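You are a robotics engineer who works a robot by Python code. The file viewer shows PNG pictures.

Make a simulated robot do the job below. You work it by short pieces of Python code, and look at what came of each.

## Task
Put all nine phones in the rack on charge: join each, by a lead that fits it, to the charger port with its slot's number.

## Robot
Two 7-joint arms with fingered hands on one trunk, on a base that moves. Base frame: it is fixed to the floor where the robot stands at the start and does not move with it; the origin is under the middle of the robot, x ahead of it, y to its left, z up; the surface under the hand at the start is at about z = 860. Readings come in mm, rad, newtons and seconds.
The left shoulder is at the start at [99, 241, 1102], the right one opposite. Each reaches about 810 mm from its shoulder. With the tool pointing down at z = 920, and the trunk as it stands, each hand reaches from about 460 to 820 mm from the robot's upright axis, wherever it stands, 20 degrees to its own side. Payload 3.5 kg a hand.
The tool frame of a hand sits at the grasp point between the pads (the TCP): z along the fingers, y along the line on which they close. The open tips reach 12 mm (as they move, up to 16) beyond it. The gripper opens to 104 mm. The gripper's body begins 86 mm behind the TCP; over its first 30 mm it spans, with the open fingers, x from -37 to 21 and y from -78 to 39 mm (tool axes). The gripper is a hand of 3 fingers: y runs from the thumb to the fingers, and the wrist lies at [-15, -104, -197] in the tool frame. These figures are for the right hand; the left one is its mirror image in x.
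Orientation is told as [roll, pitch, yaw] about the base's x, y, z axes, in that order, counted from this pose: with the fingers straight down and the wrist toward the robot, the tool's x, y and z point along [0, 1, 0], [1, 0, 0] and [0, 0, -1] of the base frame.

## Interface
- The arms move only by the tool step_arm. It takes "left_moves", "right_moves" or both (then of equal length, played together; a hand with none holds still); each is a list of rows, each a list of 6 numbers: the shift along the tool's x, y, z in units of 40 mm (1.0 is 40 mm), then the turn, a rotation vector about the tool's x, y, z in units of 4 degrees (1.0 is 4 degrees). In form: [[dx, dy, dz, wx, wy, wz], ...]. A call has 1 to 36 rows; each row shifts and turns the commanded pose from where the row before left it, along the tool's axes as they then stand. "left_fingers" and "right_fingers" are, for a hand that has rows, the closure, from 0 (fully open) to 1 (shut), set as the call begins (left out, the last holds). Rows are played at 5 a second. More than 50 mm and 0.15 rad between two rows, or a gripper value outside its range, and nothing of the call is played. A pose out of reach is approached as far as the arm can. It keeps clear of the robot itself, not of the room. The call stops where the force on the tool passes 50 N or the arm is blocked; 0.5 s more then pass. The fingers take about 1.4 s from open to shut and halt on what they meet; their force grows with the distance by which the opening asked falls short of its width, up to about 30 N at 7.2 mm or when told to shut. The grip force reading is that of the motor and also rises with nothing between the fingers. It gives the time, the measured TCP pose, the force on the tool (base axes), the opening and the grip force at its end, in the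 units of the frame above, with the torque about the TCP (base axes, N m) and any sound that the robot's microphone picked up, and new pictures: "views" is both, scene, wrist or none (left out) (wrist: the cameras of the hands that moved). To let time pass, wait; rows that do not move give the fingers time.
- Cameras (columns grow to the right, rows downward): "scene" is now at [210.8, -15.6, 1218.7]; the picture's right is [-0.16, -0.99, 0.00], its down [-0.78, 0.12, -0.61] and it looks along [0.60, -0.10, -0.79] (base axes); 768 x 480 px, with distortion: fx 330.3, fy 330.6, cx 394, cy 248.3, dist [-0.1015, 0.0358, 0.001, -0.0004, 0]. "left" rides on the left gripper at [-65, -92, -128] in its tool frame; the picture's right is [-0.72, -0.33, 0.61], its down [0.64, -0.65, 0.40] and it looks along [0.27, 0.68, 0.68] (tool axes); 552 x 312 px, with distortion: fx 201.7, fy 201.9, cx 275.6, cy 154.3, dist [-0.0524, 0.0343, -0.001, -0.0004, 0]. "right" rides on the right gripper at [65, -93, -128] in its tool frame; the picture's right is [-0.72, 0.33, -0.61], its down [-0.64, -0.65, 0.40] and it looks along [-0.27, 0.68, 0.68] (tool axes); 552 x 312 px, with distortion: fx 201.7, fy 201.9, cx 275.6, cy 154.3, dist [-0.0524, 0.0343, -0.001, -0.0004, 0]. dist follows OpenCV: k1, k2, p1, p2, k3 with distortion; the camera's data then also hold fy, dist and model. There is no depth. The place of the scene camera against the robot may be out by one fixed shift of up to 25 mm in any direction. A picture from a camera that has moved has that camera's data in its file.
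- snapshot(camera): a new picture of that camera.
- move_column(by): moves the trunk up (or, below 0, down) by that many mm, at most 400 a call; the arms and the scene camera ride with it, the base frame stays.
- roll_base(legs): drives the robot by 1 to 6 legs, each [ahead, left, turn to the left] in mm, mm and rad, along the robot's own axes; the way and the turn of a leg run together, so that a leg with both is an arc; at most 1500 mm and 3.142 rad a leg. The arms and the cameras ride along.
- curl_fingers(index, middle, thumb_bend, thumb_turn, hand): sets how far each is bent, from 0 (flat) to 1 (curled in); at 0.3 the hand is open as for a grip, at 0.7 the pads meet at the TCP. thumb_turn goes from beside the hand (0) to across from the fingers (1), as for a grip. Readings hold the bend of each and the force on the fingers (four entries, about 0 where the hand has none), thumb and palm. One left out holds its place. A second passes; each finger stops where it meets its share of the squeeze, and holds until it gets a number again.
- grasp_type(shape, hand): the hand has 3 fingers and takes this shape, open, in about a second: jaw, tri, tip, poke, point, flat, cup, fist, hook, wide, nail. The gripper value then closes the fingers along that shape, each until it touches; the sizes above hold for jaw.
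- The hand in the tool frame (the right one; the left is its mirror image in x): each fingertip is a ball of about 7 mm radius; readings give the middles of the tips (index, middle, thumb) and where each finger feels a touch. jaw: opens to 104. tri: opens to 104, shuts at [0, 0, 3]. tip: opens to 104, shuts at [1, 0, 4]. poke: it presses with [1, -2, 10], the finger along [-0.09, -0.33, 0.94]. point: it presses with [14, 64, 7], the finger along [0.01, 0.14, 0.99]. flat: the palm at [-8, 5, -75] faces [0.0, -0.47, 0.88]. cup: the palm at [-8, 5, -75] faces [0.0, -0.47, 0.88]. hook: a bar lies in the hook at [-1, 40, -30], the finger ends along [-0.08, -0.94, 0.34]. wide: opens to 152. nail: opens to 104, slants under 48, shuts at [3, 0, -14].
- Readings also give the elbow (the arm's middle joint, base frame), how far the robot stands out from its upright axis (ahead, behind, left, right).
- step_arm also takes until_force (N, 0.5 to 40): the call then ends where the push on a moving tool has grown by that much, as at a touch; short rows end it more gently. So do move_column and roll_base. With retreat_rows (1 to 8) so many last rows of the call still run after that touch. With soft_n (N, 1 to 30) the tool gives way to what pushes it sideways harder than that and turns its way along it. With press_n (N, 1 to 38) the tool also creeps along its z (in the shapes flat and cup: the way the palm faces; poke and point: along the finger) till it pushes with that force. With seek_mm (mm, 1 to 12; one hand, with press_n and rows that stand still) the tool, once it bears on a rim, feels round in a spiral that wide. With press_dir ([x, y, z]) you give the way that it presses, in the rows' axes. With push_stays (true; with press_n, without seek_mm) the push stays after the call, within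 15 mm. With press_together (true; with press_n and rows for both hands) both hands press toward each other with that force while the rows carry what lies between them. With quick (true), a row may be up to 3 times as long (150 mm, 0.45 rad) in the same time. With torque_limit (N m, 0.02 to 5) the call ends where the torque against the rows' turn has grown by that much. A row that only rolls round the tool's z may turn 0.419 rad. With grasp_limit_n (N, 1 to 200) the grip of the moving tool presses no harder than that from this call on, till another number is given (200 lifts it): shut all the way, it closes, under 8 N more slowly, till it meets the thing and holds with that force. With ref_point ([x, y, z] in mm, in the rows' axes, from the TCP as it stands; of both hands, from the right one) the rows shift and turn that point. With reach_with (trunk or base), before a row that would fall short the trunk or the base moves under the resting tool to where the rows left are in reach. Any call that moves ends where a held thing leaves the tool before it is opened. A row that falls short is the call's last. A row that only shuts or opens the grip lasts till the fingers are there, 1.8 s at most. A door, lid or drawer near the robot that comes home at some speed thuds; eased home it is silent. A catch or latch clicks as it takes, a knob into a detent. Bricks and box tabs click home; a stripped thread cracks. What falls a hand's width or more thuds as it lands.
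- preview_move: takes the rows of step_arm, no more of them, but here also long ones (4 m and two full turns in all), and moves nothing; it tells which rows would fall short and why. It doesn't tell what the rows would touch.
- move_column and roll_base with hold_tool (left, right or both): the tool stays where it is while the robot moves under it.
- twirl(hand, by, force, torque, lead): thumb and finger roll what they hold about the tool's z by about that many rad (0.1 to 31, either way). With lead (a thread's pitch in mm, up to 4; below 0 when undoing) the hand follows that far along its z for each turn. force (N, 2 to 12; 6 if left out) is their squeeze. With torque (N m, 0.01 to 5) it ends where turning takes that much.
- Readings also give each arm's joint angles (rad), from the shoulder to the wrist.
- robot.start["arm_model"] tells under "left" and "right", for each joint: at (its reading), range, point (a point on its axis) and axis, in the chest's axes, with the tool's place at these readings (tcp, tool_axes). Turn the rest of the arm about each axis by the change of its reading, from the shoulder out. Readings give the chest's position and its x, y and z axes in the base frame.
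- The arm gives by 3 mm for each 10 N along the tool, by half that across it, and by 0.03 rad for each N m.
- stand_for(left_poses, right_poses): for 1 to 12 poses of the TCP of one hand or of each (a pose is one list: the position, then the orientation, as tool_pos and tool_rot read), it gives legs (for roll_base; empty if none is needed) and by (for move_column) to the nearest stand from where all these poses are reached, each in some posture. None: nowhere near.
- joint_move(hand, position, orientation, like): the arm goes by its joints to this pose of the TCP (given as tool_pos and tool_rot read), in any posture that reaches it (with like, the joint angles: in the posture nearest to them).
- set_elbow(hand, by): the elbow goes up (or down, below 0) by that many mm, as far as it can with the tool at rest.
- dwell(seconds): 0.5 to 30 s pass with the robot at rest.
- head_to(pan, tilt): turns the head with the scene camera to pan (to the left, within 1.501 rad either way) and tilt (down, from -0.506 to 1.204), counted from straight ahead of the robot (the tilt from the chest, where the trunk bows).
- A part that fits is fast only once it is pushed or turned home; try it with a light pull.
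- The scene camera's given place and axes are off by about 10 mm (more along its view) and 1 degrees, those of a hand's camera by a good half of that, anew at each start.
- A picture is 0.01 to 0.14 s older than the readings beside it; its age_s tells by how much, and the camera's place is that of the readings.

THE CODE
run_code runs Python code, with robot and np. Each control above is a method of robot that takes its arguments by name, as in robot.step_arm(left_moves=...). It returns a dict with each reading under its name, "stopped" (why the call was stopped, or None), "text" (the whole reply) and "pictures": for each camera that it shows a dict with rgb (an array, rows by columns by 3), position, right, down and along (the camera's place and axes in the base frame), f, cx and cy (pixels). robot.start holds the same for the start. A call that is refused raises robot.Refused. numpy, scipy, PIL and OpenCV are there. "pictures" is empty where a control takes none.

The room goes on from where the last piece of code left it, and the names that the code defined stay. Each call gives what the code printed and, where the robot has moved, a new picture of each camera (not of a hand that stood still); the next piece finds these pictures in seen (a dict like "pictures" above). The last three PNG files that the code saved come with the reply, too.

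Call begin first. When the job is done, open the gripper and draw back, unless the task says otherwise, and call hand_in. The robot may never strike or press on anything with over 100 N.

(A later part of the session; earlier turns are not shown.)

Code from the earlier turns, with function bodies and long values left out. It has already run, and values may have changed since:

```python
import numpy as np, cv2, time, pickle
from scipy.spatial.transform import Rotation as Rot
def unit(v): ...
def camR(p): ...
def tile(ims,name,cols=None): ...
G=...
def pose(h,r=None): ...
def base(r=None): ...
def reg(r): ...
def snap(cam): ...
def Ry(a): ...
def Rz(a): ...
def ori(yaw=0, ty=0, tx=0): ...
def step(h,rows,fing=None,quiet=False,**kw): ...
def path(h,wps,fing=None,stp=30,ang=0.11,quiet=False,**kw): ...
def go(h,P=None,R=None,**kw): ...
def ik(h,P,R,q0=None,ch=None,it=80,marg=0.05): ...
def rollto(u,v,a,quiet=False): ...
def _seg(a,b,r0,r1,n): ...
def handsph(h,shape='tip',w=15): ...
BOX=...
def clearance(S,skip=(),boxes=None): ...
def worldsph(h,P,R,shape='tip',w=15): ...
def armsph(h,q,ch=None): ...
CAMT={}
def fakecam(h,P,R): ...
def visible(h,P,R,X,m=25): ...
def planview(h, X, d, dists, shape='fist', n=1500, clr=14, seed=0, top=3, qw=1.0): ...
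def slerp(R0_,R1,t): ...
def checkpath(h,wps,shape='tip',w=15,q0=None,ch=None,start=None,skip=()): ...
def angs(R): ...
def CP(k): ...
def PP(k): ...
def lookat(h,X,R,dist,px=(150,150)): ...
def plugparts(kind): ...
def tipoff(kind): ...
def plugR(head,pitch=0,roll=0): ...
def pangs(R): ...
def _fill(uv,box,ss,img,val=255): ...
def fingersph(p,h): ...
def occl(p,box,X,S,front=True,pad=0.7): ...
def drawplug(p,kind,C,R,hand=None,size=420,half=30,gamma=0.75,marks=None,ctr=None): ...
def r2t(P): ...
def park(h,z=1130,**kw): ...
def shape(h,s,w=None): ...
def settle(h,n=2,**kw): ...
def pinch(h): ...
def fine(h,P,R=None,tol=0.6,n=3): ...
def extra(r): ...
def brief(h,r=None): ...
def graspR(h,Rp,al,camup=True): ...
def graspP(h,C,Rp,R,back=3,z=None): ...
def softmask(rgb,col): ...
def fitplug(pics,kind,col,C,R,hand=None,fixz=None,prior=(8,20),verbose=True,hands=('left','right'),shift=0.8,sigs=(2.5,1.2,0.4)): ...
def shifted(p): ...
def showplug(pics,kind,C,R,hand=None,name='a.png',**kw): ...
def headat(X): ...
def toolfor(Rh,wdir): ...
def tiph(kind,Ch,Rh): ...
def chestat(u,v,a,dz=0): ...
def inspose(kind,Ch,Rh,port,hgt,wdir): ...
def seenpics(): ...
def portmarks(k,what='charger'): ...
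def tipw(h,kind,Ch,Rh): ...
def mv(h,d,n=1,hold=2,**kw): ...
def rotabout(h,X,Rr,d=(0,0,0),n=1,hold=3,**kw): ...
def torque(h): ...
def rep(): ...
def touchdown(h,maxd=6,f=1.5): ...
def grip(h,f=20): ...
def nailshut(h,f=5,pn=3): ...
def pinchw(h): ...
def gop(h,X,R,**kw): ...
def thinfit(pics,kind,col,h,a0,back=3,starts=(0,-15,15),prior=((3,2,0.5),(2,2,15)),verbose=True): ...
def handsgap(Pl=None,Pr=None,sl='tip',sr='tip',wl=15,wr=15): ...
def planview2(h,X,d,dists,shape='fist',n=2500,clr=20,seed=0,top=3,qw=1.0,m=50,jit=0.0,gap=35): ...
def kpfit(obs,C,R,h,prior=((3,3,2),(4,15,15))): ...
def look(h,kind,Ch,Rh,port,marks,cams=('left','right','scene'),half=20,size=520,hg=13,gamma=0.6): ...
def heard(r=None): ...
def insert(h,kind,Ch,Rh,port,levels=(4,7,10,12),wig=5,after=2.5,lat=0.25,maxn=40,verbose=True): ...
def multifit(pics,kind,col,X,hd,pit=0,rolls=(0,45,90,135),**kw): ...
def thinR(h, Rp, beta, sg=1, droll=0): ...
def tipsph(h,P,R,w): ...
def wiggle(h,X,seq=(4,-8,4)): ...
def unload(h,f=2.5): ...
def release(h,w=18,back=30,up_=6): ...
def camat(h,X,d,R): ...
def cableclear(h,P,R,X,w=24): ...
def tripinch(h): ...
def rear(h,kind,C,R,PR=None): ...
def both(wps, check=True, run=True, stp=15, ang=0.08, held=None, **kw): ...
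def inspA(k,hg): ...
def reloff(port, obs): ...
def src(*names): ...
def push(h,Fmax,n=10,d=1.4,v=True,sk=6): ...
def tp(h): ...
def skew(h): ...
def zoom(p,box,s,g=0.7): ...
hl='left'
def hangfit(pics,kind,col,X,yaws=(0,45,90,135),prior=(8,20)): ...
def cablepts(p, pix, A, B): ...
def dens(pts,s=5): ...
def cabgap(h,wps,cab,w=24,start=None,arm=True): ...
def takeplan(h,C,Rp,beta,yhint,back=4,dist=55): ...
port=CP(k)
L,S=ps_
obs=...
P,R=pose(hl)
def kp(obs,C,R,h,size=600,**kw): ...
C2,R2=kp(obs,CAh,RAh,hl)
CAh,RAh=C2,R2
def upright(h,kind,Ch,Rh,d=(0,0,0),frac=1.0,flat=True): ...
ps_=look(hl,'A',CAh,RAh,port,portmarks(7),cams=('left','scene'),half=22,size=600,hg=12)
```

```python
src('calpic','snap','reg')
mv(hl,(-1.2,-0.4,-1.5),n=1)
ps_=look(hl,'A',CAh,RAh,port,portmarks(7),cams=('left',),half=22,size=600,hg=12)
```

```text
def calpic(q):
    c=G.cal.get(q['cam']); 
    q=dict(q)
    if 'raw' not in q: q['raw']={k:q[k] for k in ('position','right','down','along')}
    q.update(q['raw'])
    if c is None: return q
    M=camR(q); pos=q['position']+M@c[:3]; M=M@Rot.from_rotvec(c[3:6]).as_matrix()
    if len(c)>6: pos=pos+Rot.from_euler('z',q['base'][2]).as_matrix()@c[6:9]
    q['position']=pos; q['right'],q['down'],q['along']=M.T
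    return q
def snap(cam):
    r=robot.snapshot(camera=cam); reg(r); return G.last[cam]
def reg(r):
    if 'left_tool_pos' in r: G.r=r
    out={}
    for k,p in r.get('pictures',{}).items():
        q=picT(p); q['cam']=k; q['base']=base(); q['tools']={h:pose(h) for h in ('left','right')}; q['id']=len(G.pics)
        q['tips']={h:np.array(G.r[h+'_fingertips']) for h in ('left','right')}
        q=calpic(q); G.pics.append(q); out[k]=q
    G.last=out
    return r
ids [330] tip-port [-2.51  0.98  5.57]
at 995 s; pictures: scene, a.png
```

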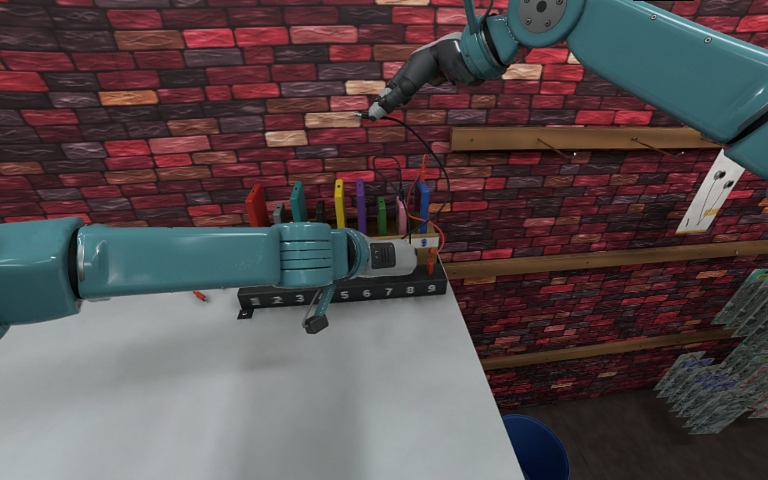

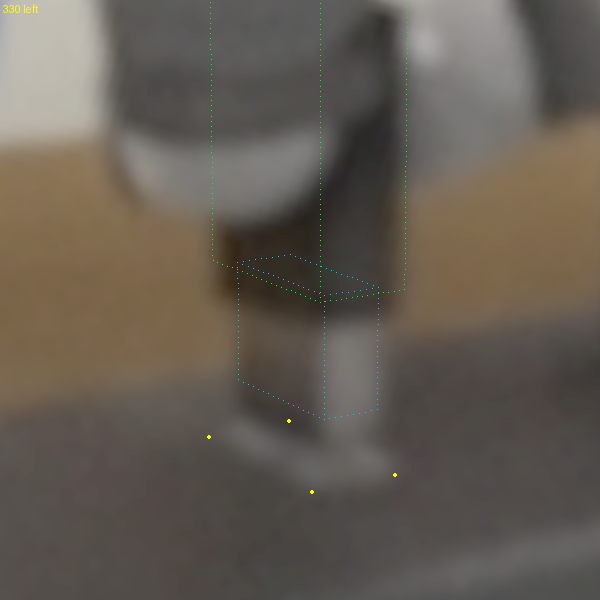

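```python
for p in G.pics[-16:]:
    if p['cam']=='left':
        P,R=p['tools']['left']; print(p['id'],(R.T@(p['position']-P)).round(1),(R.T@p['along']).round(4),(R.T@p['right']).round(4))
ok=push(hl,7,n=8)
ps_=look(hl,'A',CAh,RAh,port,portmarks(7),cams=('left',),half=22,size=600,hg=12)
```

```text
315 [ -64.1  -94.9 -137.4] [0.28 0.68 0.68] [-0.72 -0.32  0.62]
316 [ -62.9  -91.3 -137.4] [0.28 0.68 0.68] [-0.71 -0.33  0.62]
317 [ -62.7  -94.1 -136.1] [0.28 0.68 0.68] [-0.72 -0.32  0.62]
319 [ -62.7  -94.1 -136.1] [0.28 0.68 0.68] [-0.72 -0.32  0.62]
321 [ -62.3  -93.9 -136.5] [0.28 0.68 0.68] [-0.72 -0.32  0.62]
323 [ -63.9  -93.6 -137.5] [0.28 0.68 0.68] [-0.72 -0.33  0.62]
326 [ -62.3  -93.4 -137.2] [0.28 0.68 0.68] [-0.72 -0.32  0.62]
328 [ -62.9  -94.6 -135.3] [0.28 0.68 0.68] [-0.72 -0.32  0.62]
330 [ -63.   -93.4 -135.7] [0.28 0.68 0.68] [-0.72 -0.32  0.62]
z924.2 F(0.3,0.2,0.1) sk(2.5,-1.5) | z924.2 F(-0.6,-0.1,1.3) sk(2.5,-1.5) | z923.2 F(-0.3,-1.9,2.8) sk(2.5,-1.5) | z922.9 F(0.5,-1.7,3.7) sk(1.3,-2.3) | z920.5 F(0.7,-1.8,4.0) sk(1.3,-2.3) | z921.1 F(0.5,-1.3,6.9) sk(1.3,-2.3) | z918.8 F(1.0,-0.2,7.5) sk(1.3,-2.3) grip [23.9, 23.2] 
ids [331] tip-port [-2.36  1.15 -2.43]
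at 1002 s; pictures: scene, left, a.png
```

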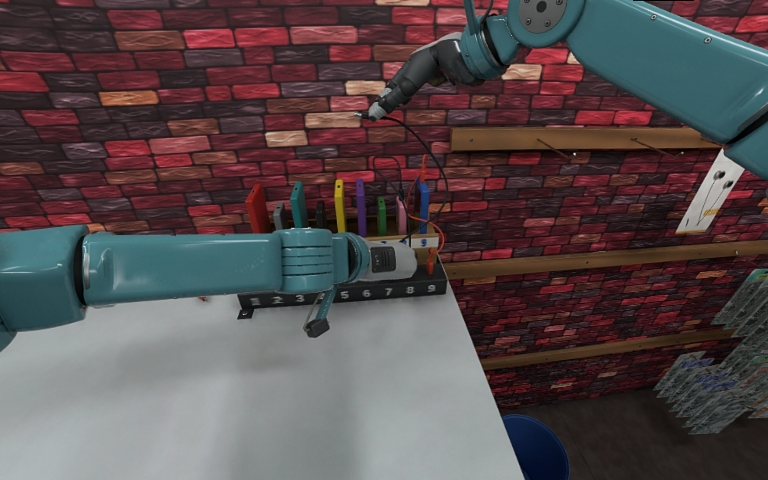

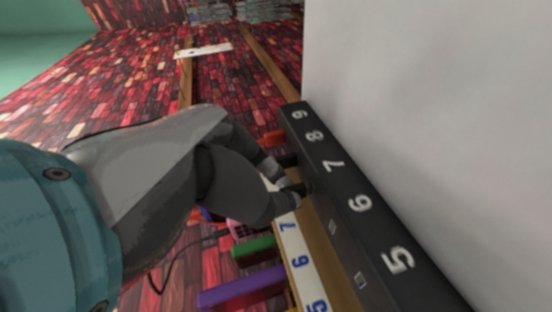

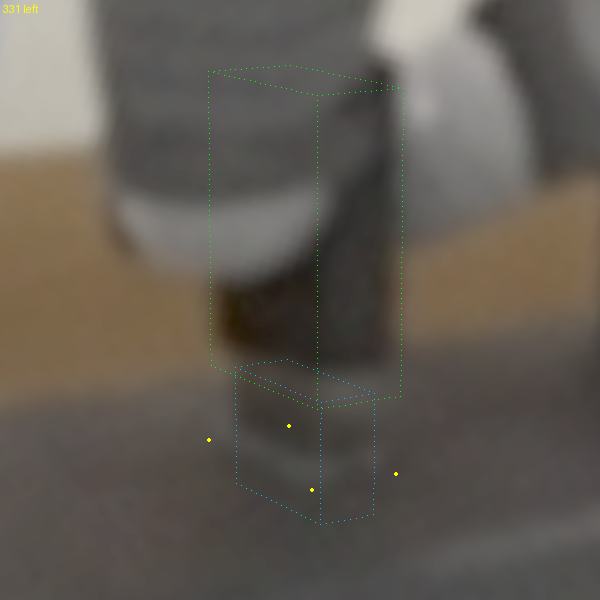

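```python
HE={}
for hh in ('left','right'):
    L_=[p for p in G.pics[120:] if p['cam']==hh]
    pos=np.array([p['tools'][hh][1].T@(p['position']-p['tools'][hh][0]) for p in L_]); Rs=Rot.from_matrix([p['tools'][hh][1].T@camR(p) for p in L_])
    m=Rs.mean(); HE[hh]=(np.median(pos,0),m.as_matrix()); print(hh,len(L_),HE[hh][0],pos.std(0),np.degrees((m.inv()*Rs).as_rotvec().std(0)),CAMT[hh][0])
_reg0=reg
def reg(r):
    n=len(G.pics); _reg0(r)
    for q in G.pics[n:]:
        hh=q['cam']
        if hh in HE:
            P,R=q['tools'][hh]; c,M=HE[hh]; Rc=slerp(R@M,camR(q),0.5); pos=(P+R@c+q['position'])/2
            q['position']=pos; q['right'],q['down'],q['along']=Rc.T; R2=Rc@M.T; q['tools'][hh]=(pos-R2@c,R2)
    return r
ok=wiggle(hl,port) or push(hl,13,n=6)
ps_=look(hl,'A',CAh,RAh,port,portmarks(7),cams=('left',),half=22,size=600,hg=12)
```

```text
left 34 [ -62.86  -93.91 -136.66] [0.86 1.01 0.82] [0.08 0.09 0.09] [ -63.41  -93.79 -137.49]
right 69 [  65.3   -84.68 -134.69] [0.83 0.88 0.88] [0.07 0.08 0.08] [  64.93  -85.34 -135.  ]
w+4 z918.6 F(0.5,-0.5,8.0) | w-8 z919.2 F(-0.6,0.0,5.5)
z918.9 F(-0.9,0.7,8.3) sk(1.3,-2.3) | z919.0 F(0.5,0.2,10.4) sk(1.3,-2.3) | z918.7 F(0.1,-0.3,9.5) sk(1.3,-2.3) | z914.4 F(0.0,-0.1,7.3) sk(1.3,-2.3)['heard: snap'] grip [23.4, 23.4] 
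ids [332] tip-port [-3.28  0.56 -6.83]
at 1008 s; pictures: scene, left, a.png
```

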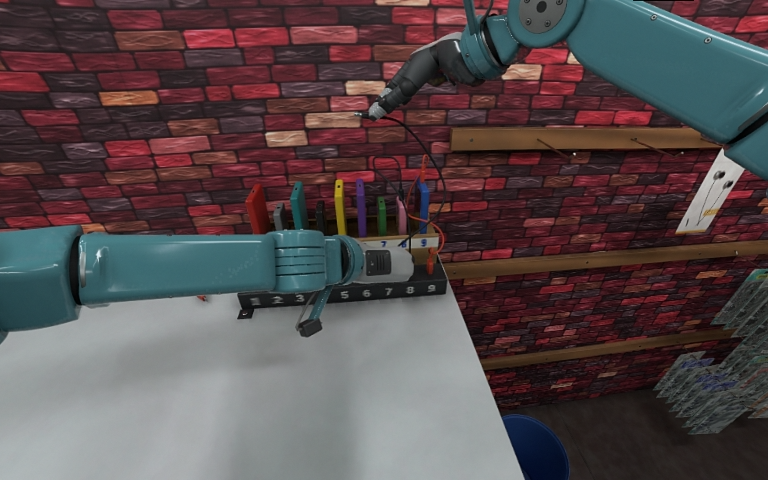

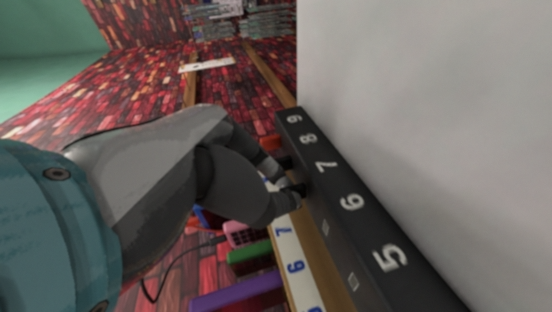

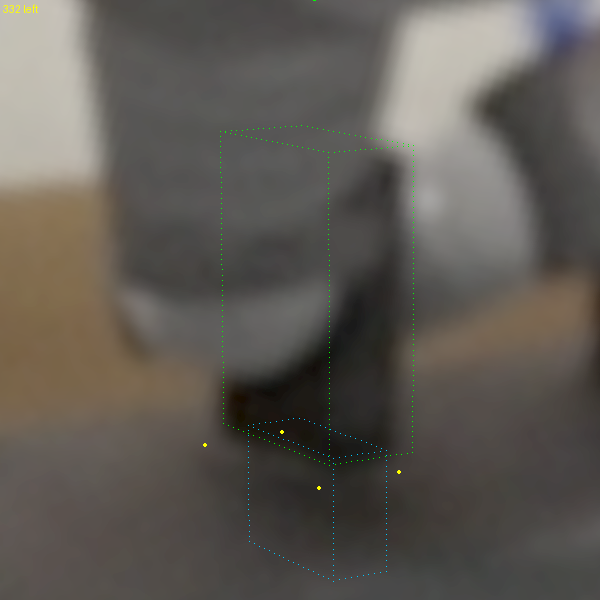

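```python
push(hl,11,n=1); release(hl,w=18,back=35)
P,R=pose(hl); go(hl,P+[-70,60,30],R,stp=15,until_force=4,quiet=True)
h='right'; step(h,[[0]*6]*4,fing=1.0,grasp_limit_n=15,quiet=True); tp(h)
park(hl)
headat(pinchw(h)-[0,0,80]); a=snap('scene'); b=snap('right'); c=snap('left')
CBh=np.array([1.2,0,3.3])+4*np.array([0.59,0,0.81])+2.5*np.array([-0.81,0,0.59]); RBh=np.c_[[0.588,0,0.809],[0.809,0,-0.588],[0,1,0]]; print(np.linalg.det(RBh))
G.shift={}; showplug([a,b],'B',CBh,RBh,h,size=600,half=25)
```

```text
z914.1 F(-0.4,-0.7,8.0) sk(1.3,-2.3) grip [23.4, 23.4] 
unloaded [ 0.15 -0.17  1.3 ]
t1015 l P[ 668.8 -369.8  942.8] F[ 0.3  0.3 -0.5] w21.1 ff(0.0, 0.1, 0.0) err 1.4 mm 0.1 deg
right tip [0.68, 1.0, 0.68, 1.0] [[0.6, 8.6, 3.8], [-8.8, -2.2, -58.0], [1.4, -10.4, 3.3]] 4.8 [6.4, 6.4] [[0.9, 5.3, 4.5], None, [1.5, -4.1, 2.9]]
1.000225
at 1026 s; pictures: scene, left, a.png
```

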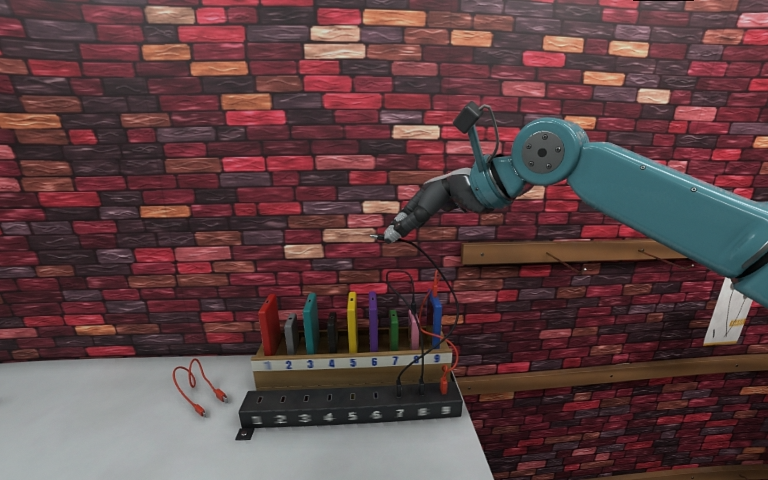

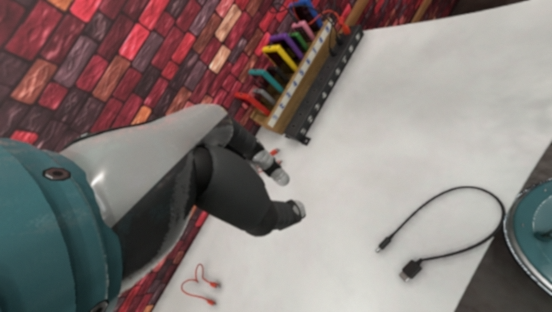

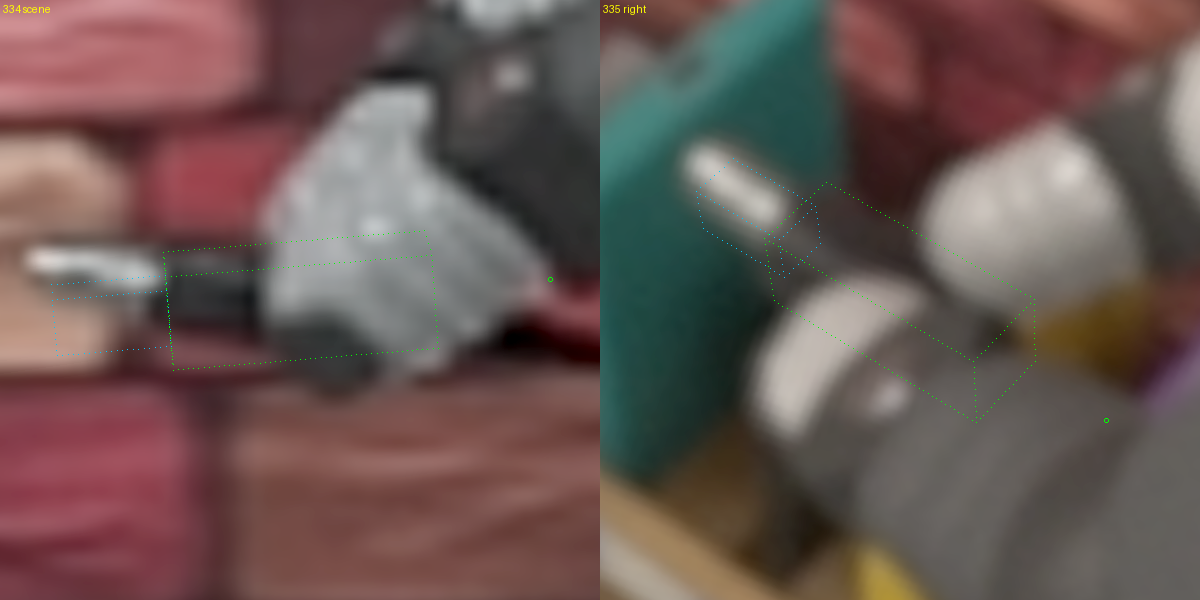

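```python
obs=[(a,(27,268),(20.5,0,0)),(a,(152,282),(11,0,0)),(b,(692,160),(20.5,0,0)),(b,(783,226),(11,0,0)),(a,(262,290),(2,0,0))]
CBh,RBh=kp(obs,CBh,RBh,h)
port=PP(7); print(base())
def insB(h,Ch,Rh,port,hg,yaw):
    a=Rh[:,0]; y=np.array([0,1.,0]); y=unit(y-a*(a@y)); T=np.c_[a,y,np.cross(a,y)]
    aw=np.array([0,0,-1.]); yw=Rz(yaw)@[1.,0,0]; R=np.c_[aw,yw,np.cross(aw,yw)]@T.T
    return port+[0,0,hg]-R@tiph('B',Ch,Rh),R
print(BOX)
for k in range(1,10):
    pass
PB={f'ph{k}':(767,843,PP(k)[1]-6.5,PP(k)[1]+6.5,870,PP(k)[2]) for k in range(1,10)}
for yaw in (-15,-5,5,15,25):
    P,R=insB(h,CBh,RBh,port,-9.5,yaw)
    for bs in ((36,-319,0),(36,-345,0.15),(36,-330,0.3)):
        q,e=ik(h,P,R,np.array([1.93,0.22,-1.68,1.1,0.76,-1.2,0.63]),chestat(*bs))
        print(yaw,bs,angs(R).round(0),round(e,1),q.round(2),clearance(worldsph(h,P,R,'tip',8),boxes=PB,skip=('ph7',)))
```

```text
kp change [ 1.3  0.8 -0.7  0.   1.4 10.9] rms 0.26 C [ 3.  -0.7  8.6] a [0.731, -0.024, 0.682]
world axes [[-0.018, 0.993, 0.119], [0.002, -0.119, 0.993], [1.0, 0.018, 0.001]]
[  36.03 -318.64    0.  ]
{'table': [289, 900, -487, 800, 0, 860.5], 'wall': [882, 1000, -3000, 3000, 0, 3000], 'charger': [677, 725, -476, -116, 800, 897], 'rack': [758, 860, -472, -120, 800, 942], 'phones': [764, 846, -458, -134, 800, 1026], 'pegs': [725, 900, -1500, -680, 1055, 1115], 'rail': [860, 900, -1500, -515, 1050, 1105]}
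-15 (36, -319, 0) [-16. -47.  -2.] 130.4 [ 1.88 -0.35 -1.57  0.34  0.6  -1.54  0.58] (-6.1, 'ph6', 35)
-15 (36, -345, 0.15) [-16. -47.  -2.] 392.8 [ 2.48  0.48 -2.03  2.22  1.27 -1.96  1.56] (-6.1, 'ph6', 35)
-15 (36, -330, 0.3) [-16. -47.  -2.] 116.3 [ 1.86 -0.29 -1.89  0.08  0.89 -1.55  0.42] (-6.1, 'ph6', 35)
-5 (36, -319, 0) [ -6. -47.  -2.] 96.2 [ 1.88 -0.35 -1.57  0.34  0.6  -1.44  0.48] (-2.7, 'ph6', 35)
-5 (36, -345, 0.15) [ -6. -47.  -2.] 202.0 [ 1.77 -0.35 -2.07  0.08  1.1  -1.35  0.15] (-2.7, 'ph6', 35)
-5 (36, -330, 0.3) [ -6. -47.  -2.] 29.7 [ 1.88 -0.22 -1.81  0.08  0.83 -1.46  0.38] (-2.7, 'ph6', 35)
5 (36, -319, 0) [  4. -47.  -2.] 62.3 [ 1.88 -0.35 -1.57  0.33  0.63 -1.34  0.37] (-5.6, 'ph6', 25)
5 (36, -345, 0.15) [  4. -47.  -2.] 33.1 [ 1.89 -0.35 -1.92  0.08  0.98 -1.33  0.31] (-5.6, 'ph6', 25)
5 (36, -330, 0.3) [  4. -47.  -2.] 0.1 [ 1.96  0.09 -1.79  0.7   0.82 -1.56  0.53] (-5.6, 'ph6', 25)
15 (36, -319, 0) [ 14. -47.  -2.] 113.3 [ 1.89 -0.35 -1.95  0.08  1.08 -1.15  0.17] (-5.8, 'ph6', 25)
15 (36, -345, 0.15) [ 14. -47.  -2.] 0.3 [ 1.92 -0.25 -1.76  0.31  0.84 -1.29  0.29] (-5.8, 'ph6', 25)
15 (36, -330, 0.3) [ 14. -47.  -2.] 0.1 [ 1.99  0.26 -1.78  1.01  0.8  -1.51  0.54] (-5.8, 'ph6', 25)
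25 (36, -319, 0) [ 24. -47.  -2.] 0.3 [ 1.92 -0.31 -1.71  0.35  0.87 -1.11  0.15] (-5.8, 'ph6', 25)
25 (36, -345, 0.15) [ 24. -47.  -2.] 0.0 [ 1.96  0.01 -1.75  0.82  0.83 -1.3   0.37] (-5.8, 'ph6', 25)
25 (36, -330, 0.3) [ 24. -47.  -2.] 0.0 [ 2.01  0.38 -1.78  1.21  0.79 -1.43  0.5 ] (-5.8, 'ph6', 25)
at 1026 s; pictures: none, as the robot has not moved
```

```python
def pivot(Ch,Rh,deg,pc): Rr=Ry(-deg); return pc+Rr@(Ch-pc),Rr@Rh
pc=pinch(h)
for dg in (10,14,18,22):
    C_,R_=pivot(CBh,RBh,dg,pc)
    print(dg,R_[:,0].round(2),[clearance(worldsph(h,*insB(h,C_,R_,port,-9.5,yaw),'tip',8),boxes=PB,skip=('ph7',))[0] for yaw in (5,15,25)])
shape(hl,'tip',1)
P,R=pose(h); aw=R@RBh[:,0]; Xp=P+R@(CBh+RBh[:,0]*17.5); print(Xp,pinchw(h))
Ra_=ori(0,-35,0); Pa=Xp+[0,0,25]-Ra_@pinch(hl)
wps=[(Pa+[-60,120,20],Ra_),(Pa,Ra_)]
print(checkpath(hl,wps),handsgap(Pl=(Pa,Ra_),wl=1),handsgap(Pl=(Pa-[0,0,25],Ra_),wl=1,wr=6))
```

```text
10 [ 0.6  -0.02  0.8 ] [0.0, -1.6, -1.7]
14 [ 0.54 -0.02  0.84] [2.3, 0.1, -0.5]
18 [ 0.48 -0.02  0.87] [4.5, 2.0, 0.6]
22 [ 0.42 -0.02  0.91] [6.7, 4.0, 1.8]
[ 699.33 -333.79 1170.39] [ 699.41 -356.32 1170.08]
{'hand': (140.1, 'wall', 40), 'arm': (227.7, 'table', 0), 'err': np.float64(0.1), 'jump': np.float64(0.1), 'q': array([ 2.32,  0.23, -1.64,  0.98,  1.85, -1.04,  1.02])} 30.2 20.8
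at 1027 s; pictures: scene, left
```

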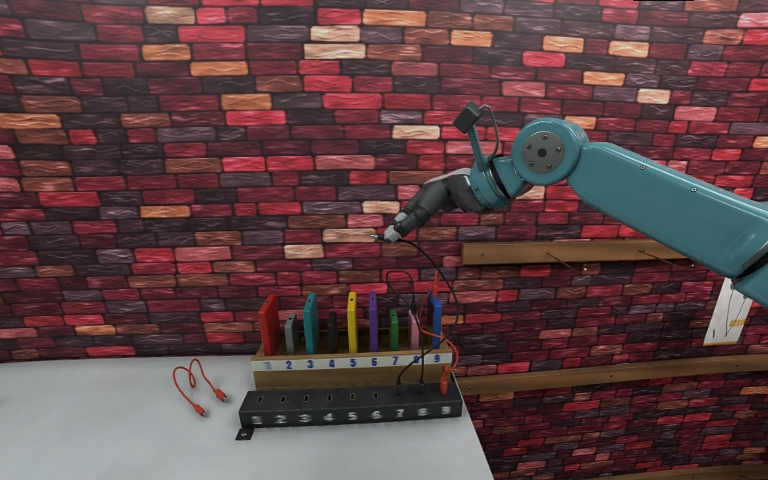

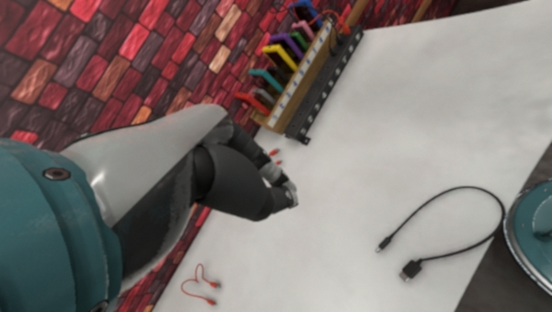

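```python
wps=[(Pa+[-60,120,20],Ra_),(Pa+[0,-2,-12],Ra_)]
path(hl,wps,stp=25); settle(hl); print(pinchw(hl)-Xp)
ps_=[snap('scene'),snap('left'),snap('right')]; G.shift={}
showplug(ps_,'B',CBh,RBh,h,size=500,half=28,marks=[pinchw(hl)],ctr=Xp+[0,-8,4])
```

```text
t1032 l P[ 701.5 -331.7 1187.5] F[ 0.4  0.2 -0.2] w0.0 ff(0.0, 0.0, 0.1) err 2.2 mm 0.5 deg
[ 1.72 -0.2  15.95]
at 1032 s; pictures: scene, left, a.png
```

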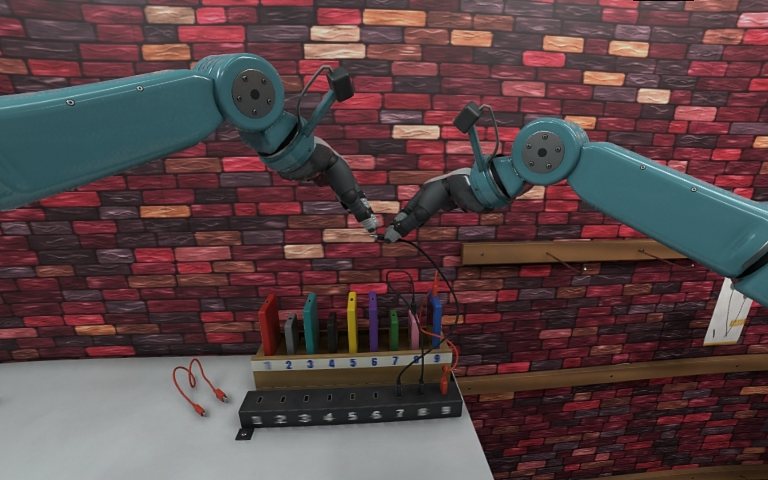

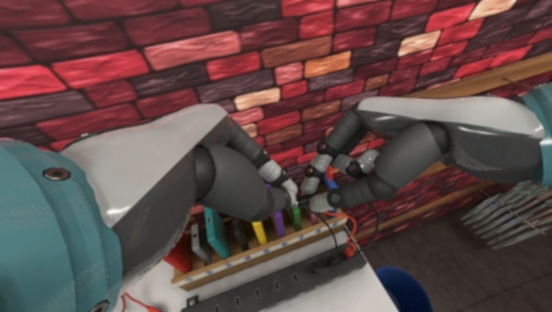

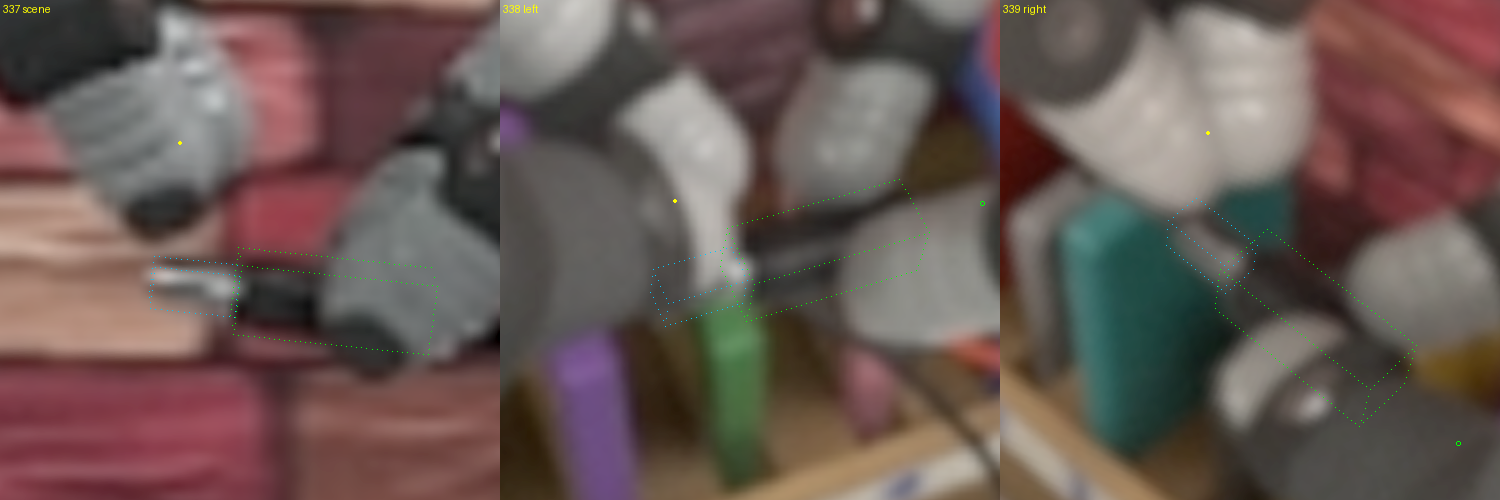

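```python
mv(hl,(-1.0,-2.0,-5),n=3); tp(hl); tp(h)
mv(hl,(0,-0.5,-5),n=4,until_force=3); tp(hl); tp(h)
ps_=[snap('scene'),snap('left'),snap('right')]; G.shift={}
showplug(ps_,'B',*pivot(CBh,RBh,18,pinch(h)),h,size=500,half=28,marks=[pinchw(hl)],ctr=Xp+[0,-8,4])
```

```text
left tip [0.7, 1.0, 0.71, 1.0] [[-2.2, 2.0, 4.0], [10.0, -2.4, -59.3], [3.0, -3.7, 1.7]] 0.0 [0.0, 0.1] None
right tip [0.68, 1.0, 0.68, 1.0] [[0.6, 8.6, 3.8], [-8.8, -2.2, -58.0], [1.4, -10.4, 3.3]] 4.8 [6.3, 6.3] [[0.5, 5.5, 4.1], None, [1.1, -3.9, 3.9]]
left tip [0.7, 1.0, 0.71, 1.0] [[-2.2, 2.0, 4.0], [10.0, -2.4, -59.3], [3.0, -3.7, 1.7]] 0.0 [0.0, 0.0] None
right tip [0.68, 1.0, 0.68, 1.0] [[0.6, 8.6, 3.8], [-8.8, -2.2, -58.0], [1.4, -10.4, 3.3]] 4.8 [6.2, 6.1] [[-0.1, 4.4, 3.7], None, [1.6, -4.5, 2.8]]
at 1035 s; pictures: scene, left, a.png
```

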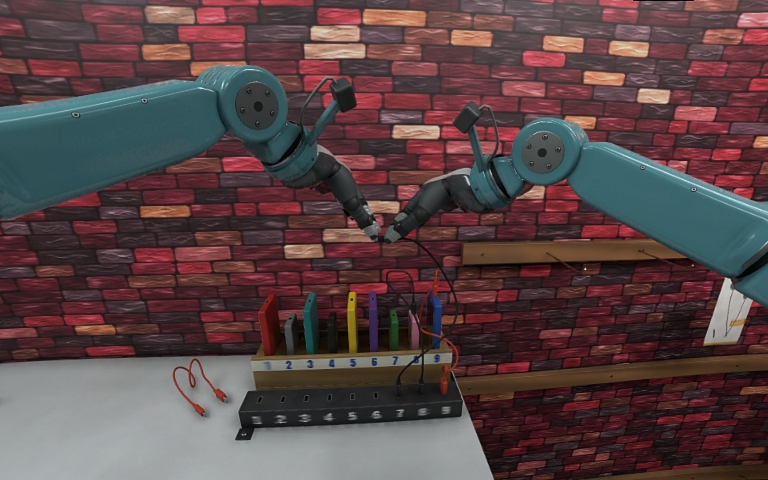

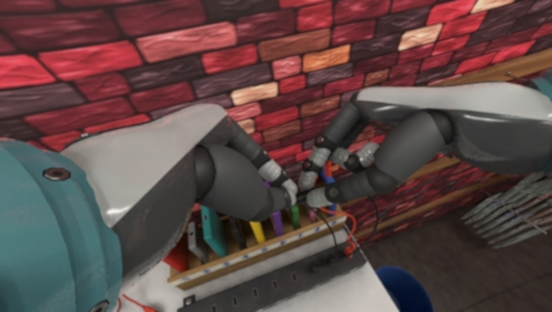

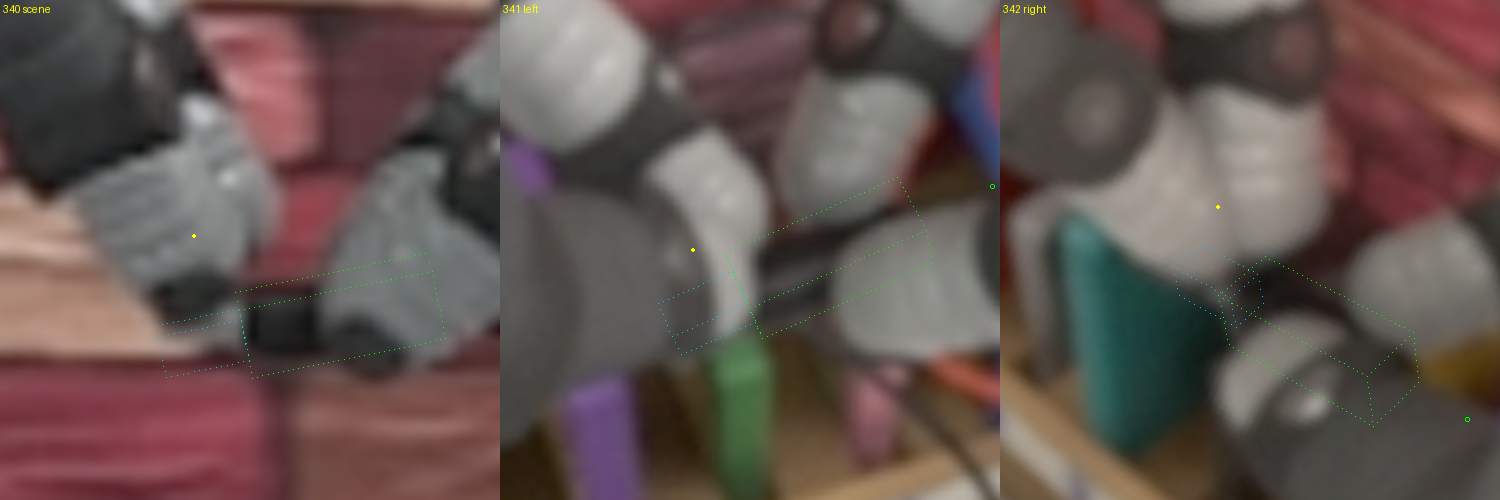

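```python
mv(hl,(0,-0.5,-4),n=3,until_force=3); tp(hl); tp(h)
mv(hl,(0,25,25),n=4)
ps_=[snap('scene'),snap('left'),snap('right')]; G.shift={}
C_,R_=pivot(CBh,RBh,18,pinch(h))
showplug(ps_,'B',C_,R_,h,size=500,half=28,ctr=Xp+[0,-8,4])
```

```text
t1037 l P[ 701.7 -336.4 1175. ] F[0.4 0.5 0.1] w0.0 ff(0.0, 0.0, 0.0) STOP:stopped in row 5 (right hand): the held thing left the tool; the commanded pose is now the measured one | heard: thud
left tip [0.7, 0.98, 0.7, 1.0] [[-4.0, 2.8, 3.3], [9.2, -2.9, -53.6], [1.8, -4.8, 3.1]] 0.0 [0.0, 0.0] None
right tip [0.69, 0.93, 0.7, 1.0] [[0.4, 6.7, 3.2], [-8.8, -3.1, -48.0], [0.3, -7.0, 3.5]] 0.0 [0.0, 0.1] None
at 1041 s; pictures: scene, right, left, a.png
```

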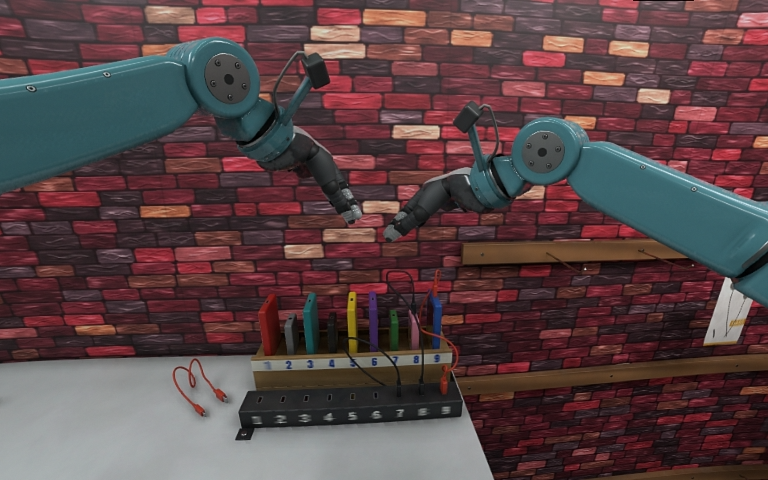

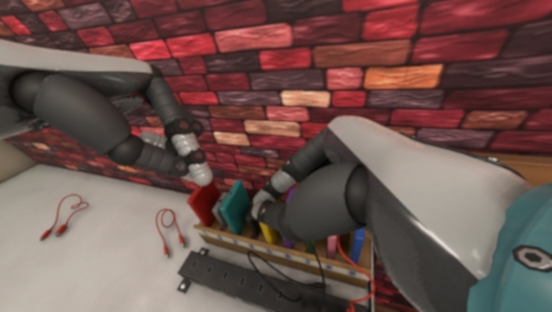

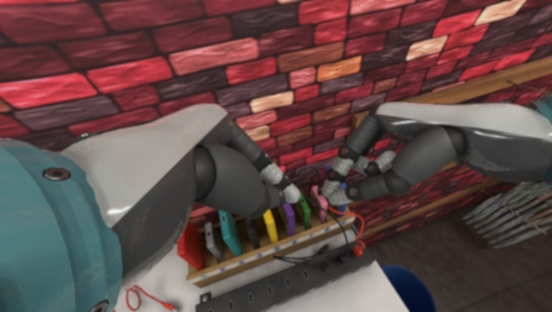

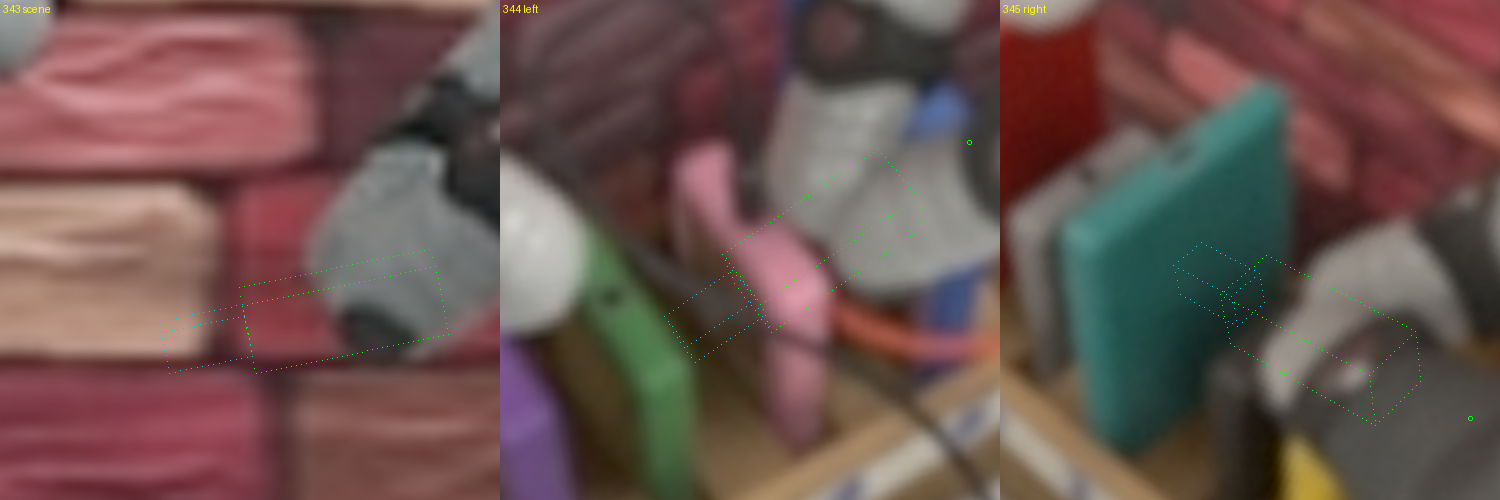

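```python
park(hl); shape(h,'tip',16)
# right camera looking down into the gap between charger and rack
Xg=np.array([740,-340,880.]); R=ori(10,35,15); P=camat(h,Xg,(-25,-10,260),R); print(P,checkpath(h,[(P,R)]),visible(h,P,R,Xg))
res=planview(h,Xg,(-0.12,0,1),(200,230,260),shape='tip',clr=70); print([(r[1],r[2].round(0),angs(r[3]).round(0)) for r in res])
headat(Xg); a=snap('scene'); zoom(a,(300,130,480,300),5).save('a.png')
```

```text
[ 755.82 -308.    977.84] {'hand': (-40.0, 'phones', 40), 'arm': (88.6, 'phones', 13), 'err': np.float64(37.9), 'jump': np.float64(0.49), 'q': array([ 1.81,  0.08, -1.4 ,  0.57,  1.89, -1.1 ,  0.34])} True
[(230, array([ 634., -424.,  980.]), array([-69., -16.,  14.])), (230, array([ 594., -314.,  986.]), array([-105.,  -22.,   30.])), (230, array([ 648., -424.,  973.]), array([-76.,  -7.,   8.]))]
at 1053 s; pictures: scene, right, left, a.png
```

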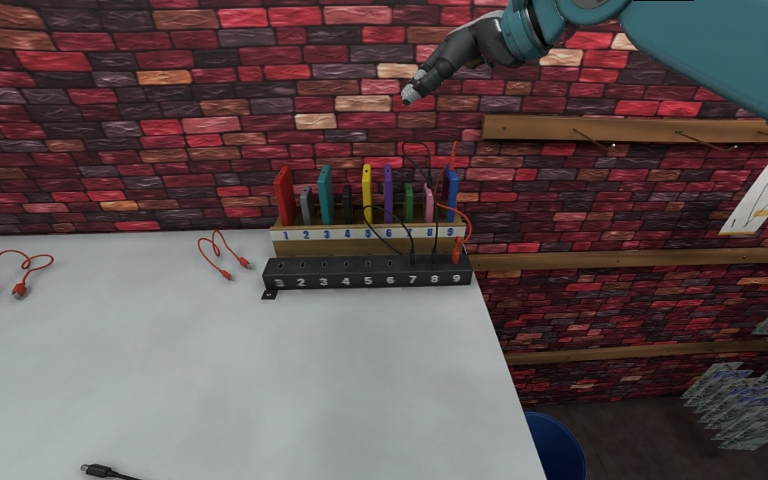

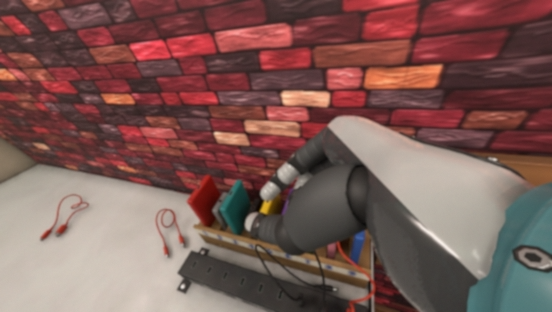

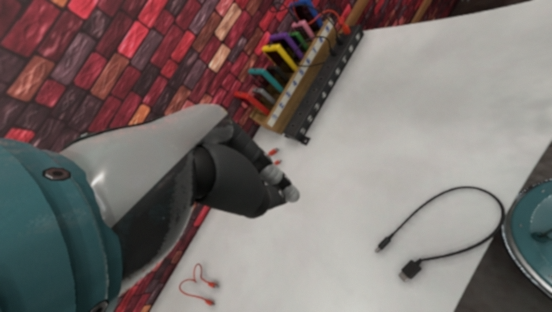

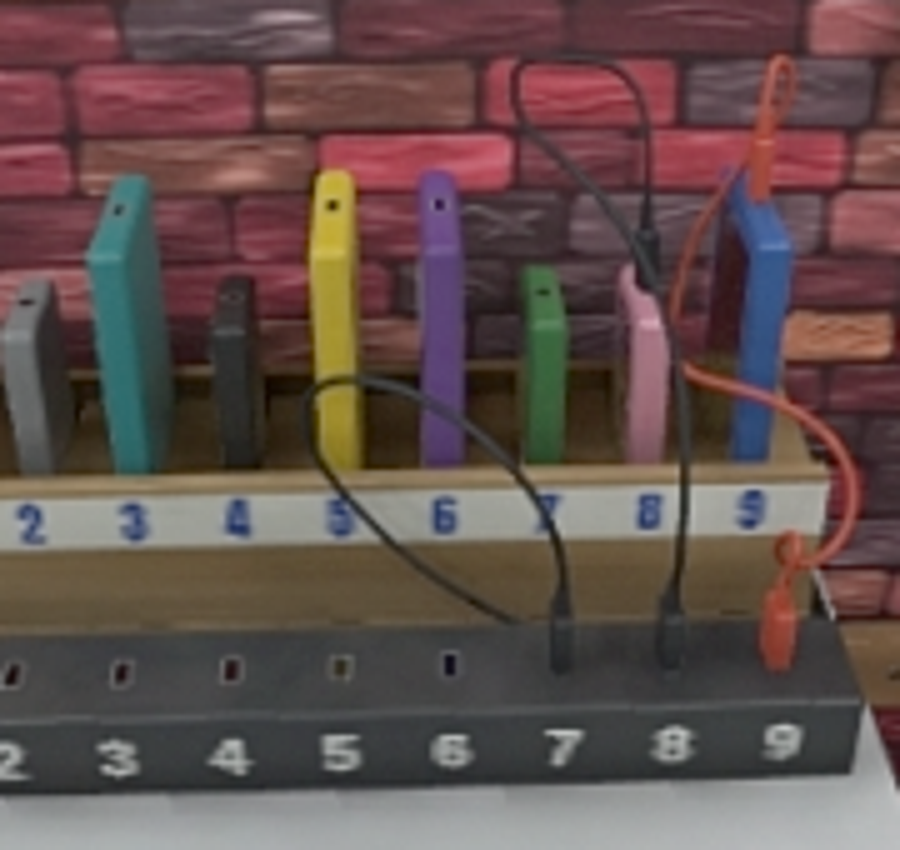

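```python
R=ori(-69,-16,14); P=np.array([625,-424,1010.])
wps=[(np.array([600,-420,1130.]),slerp(pose(h)[1],R,0.5)),(P,R)]; print(checkpath(h,wps))
path(h,wps,until_force=None) if False else path(h,wps); settle(h,3)
b=snap('right'); a=snap('scene')
tile([zoom(a,(330,170,480,290),5),zoom(b,(60,20,300,240),3.2)],'a.png',2)
```

```text
{'hand': (95.5, 'phones', 6), 'arm': (186.2, 'phones', 13), 'err': np.float64(0.1), 'jump': np.float64(0.24), 'q': array([ 2.14, -0.05, -1.92,  0.7 ,  1.76, -1.99,  1.78])}
t1060 r P[ 624.1 -424.  1008.3] F[-0.5 -0.5 -0.3] w13.3 ff(0.0, 0.0, 0.0) err 1.9 mm 0.1 deg
at 1062 s; pictures: scene, right, a.png
```

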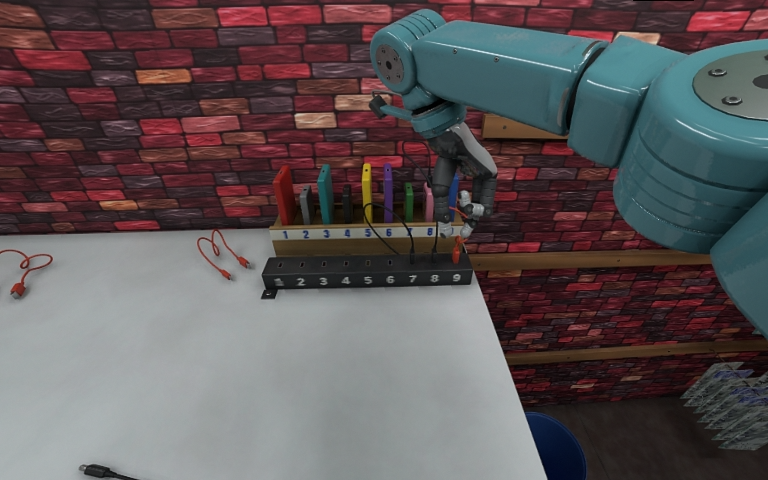

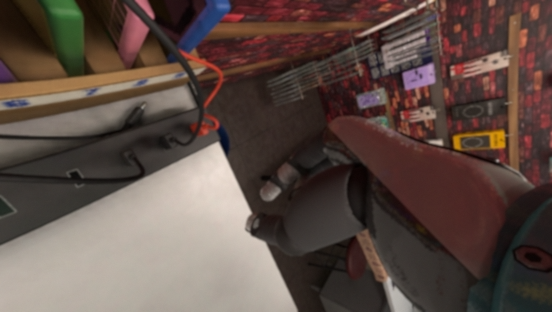

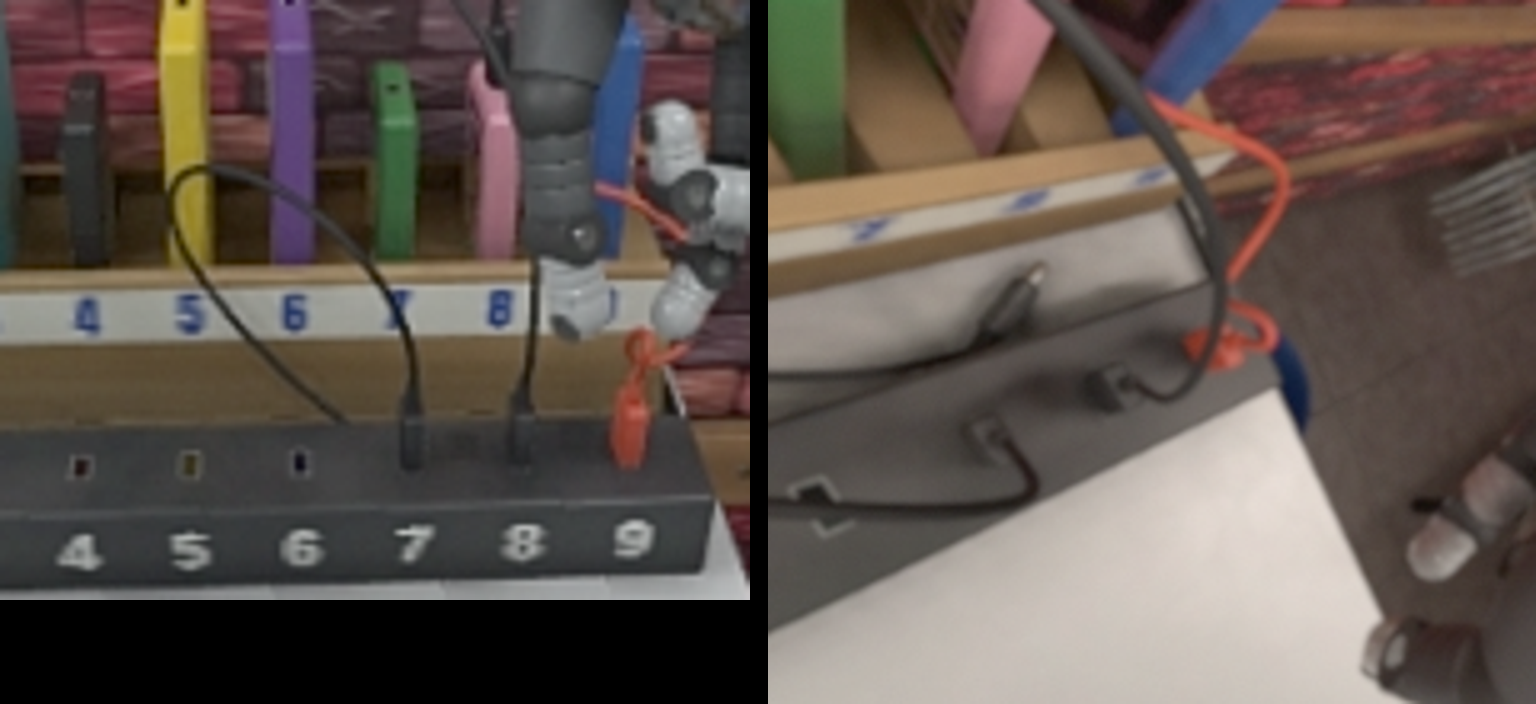

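```python
mv(h,(-15,95,25),n=5,hold=3); b=snap('right')
zoom(b,(0,60,240,240),5).save('a.png')
```

```text
at 1069 s; pictures: scene, right, a.png
```

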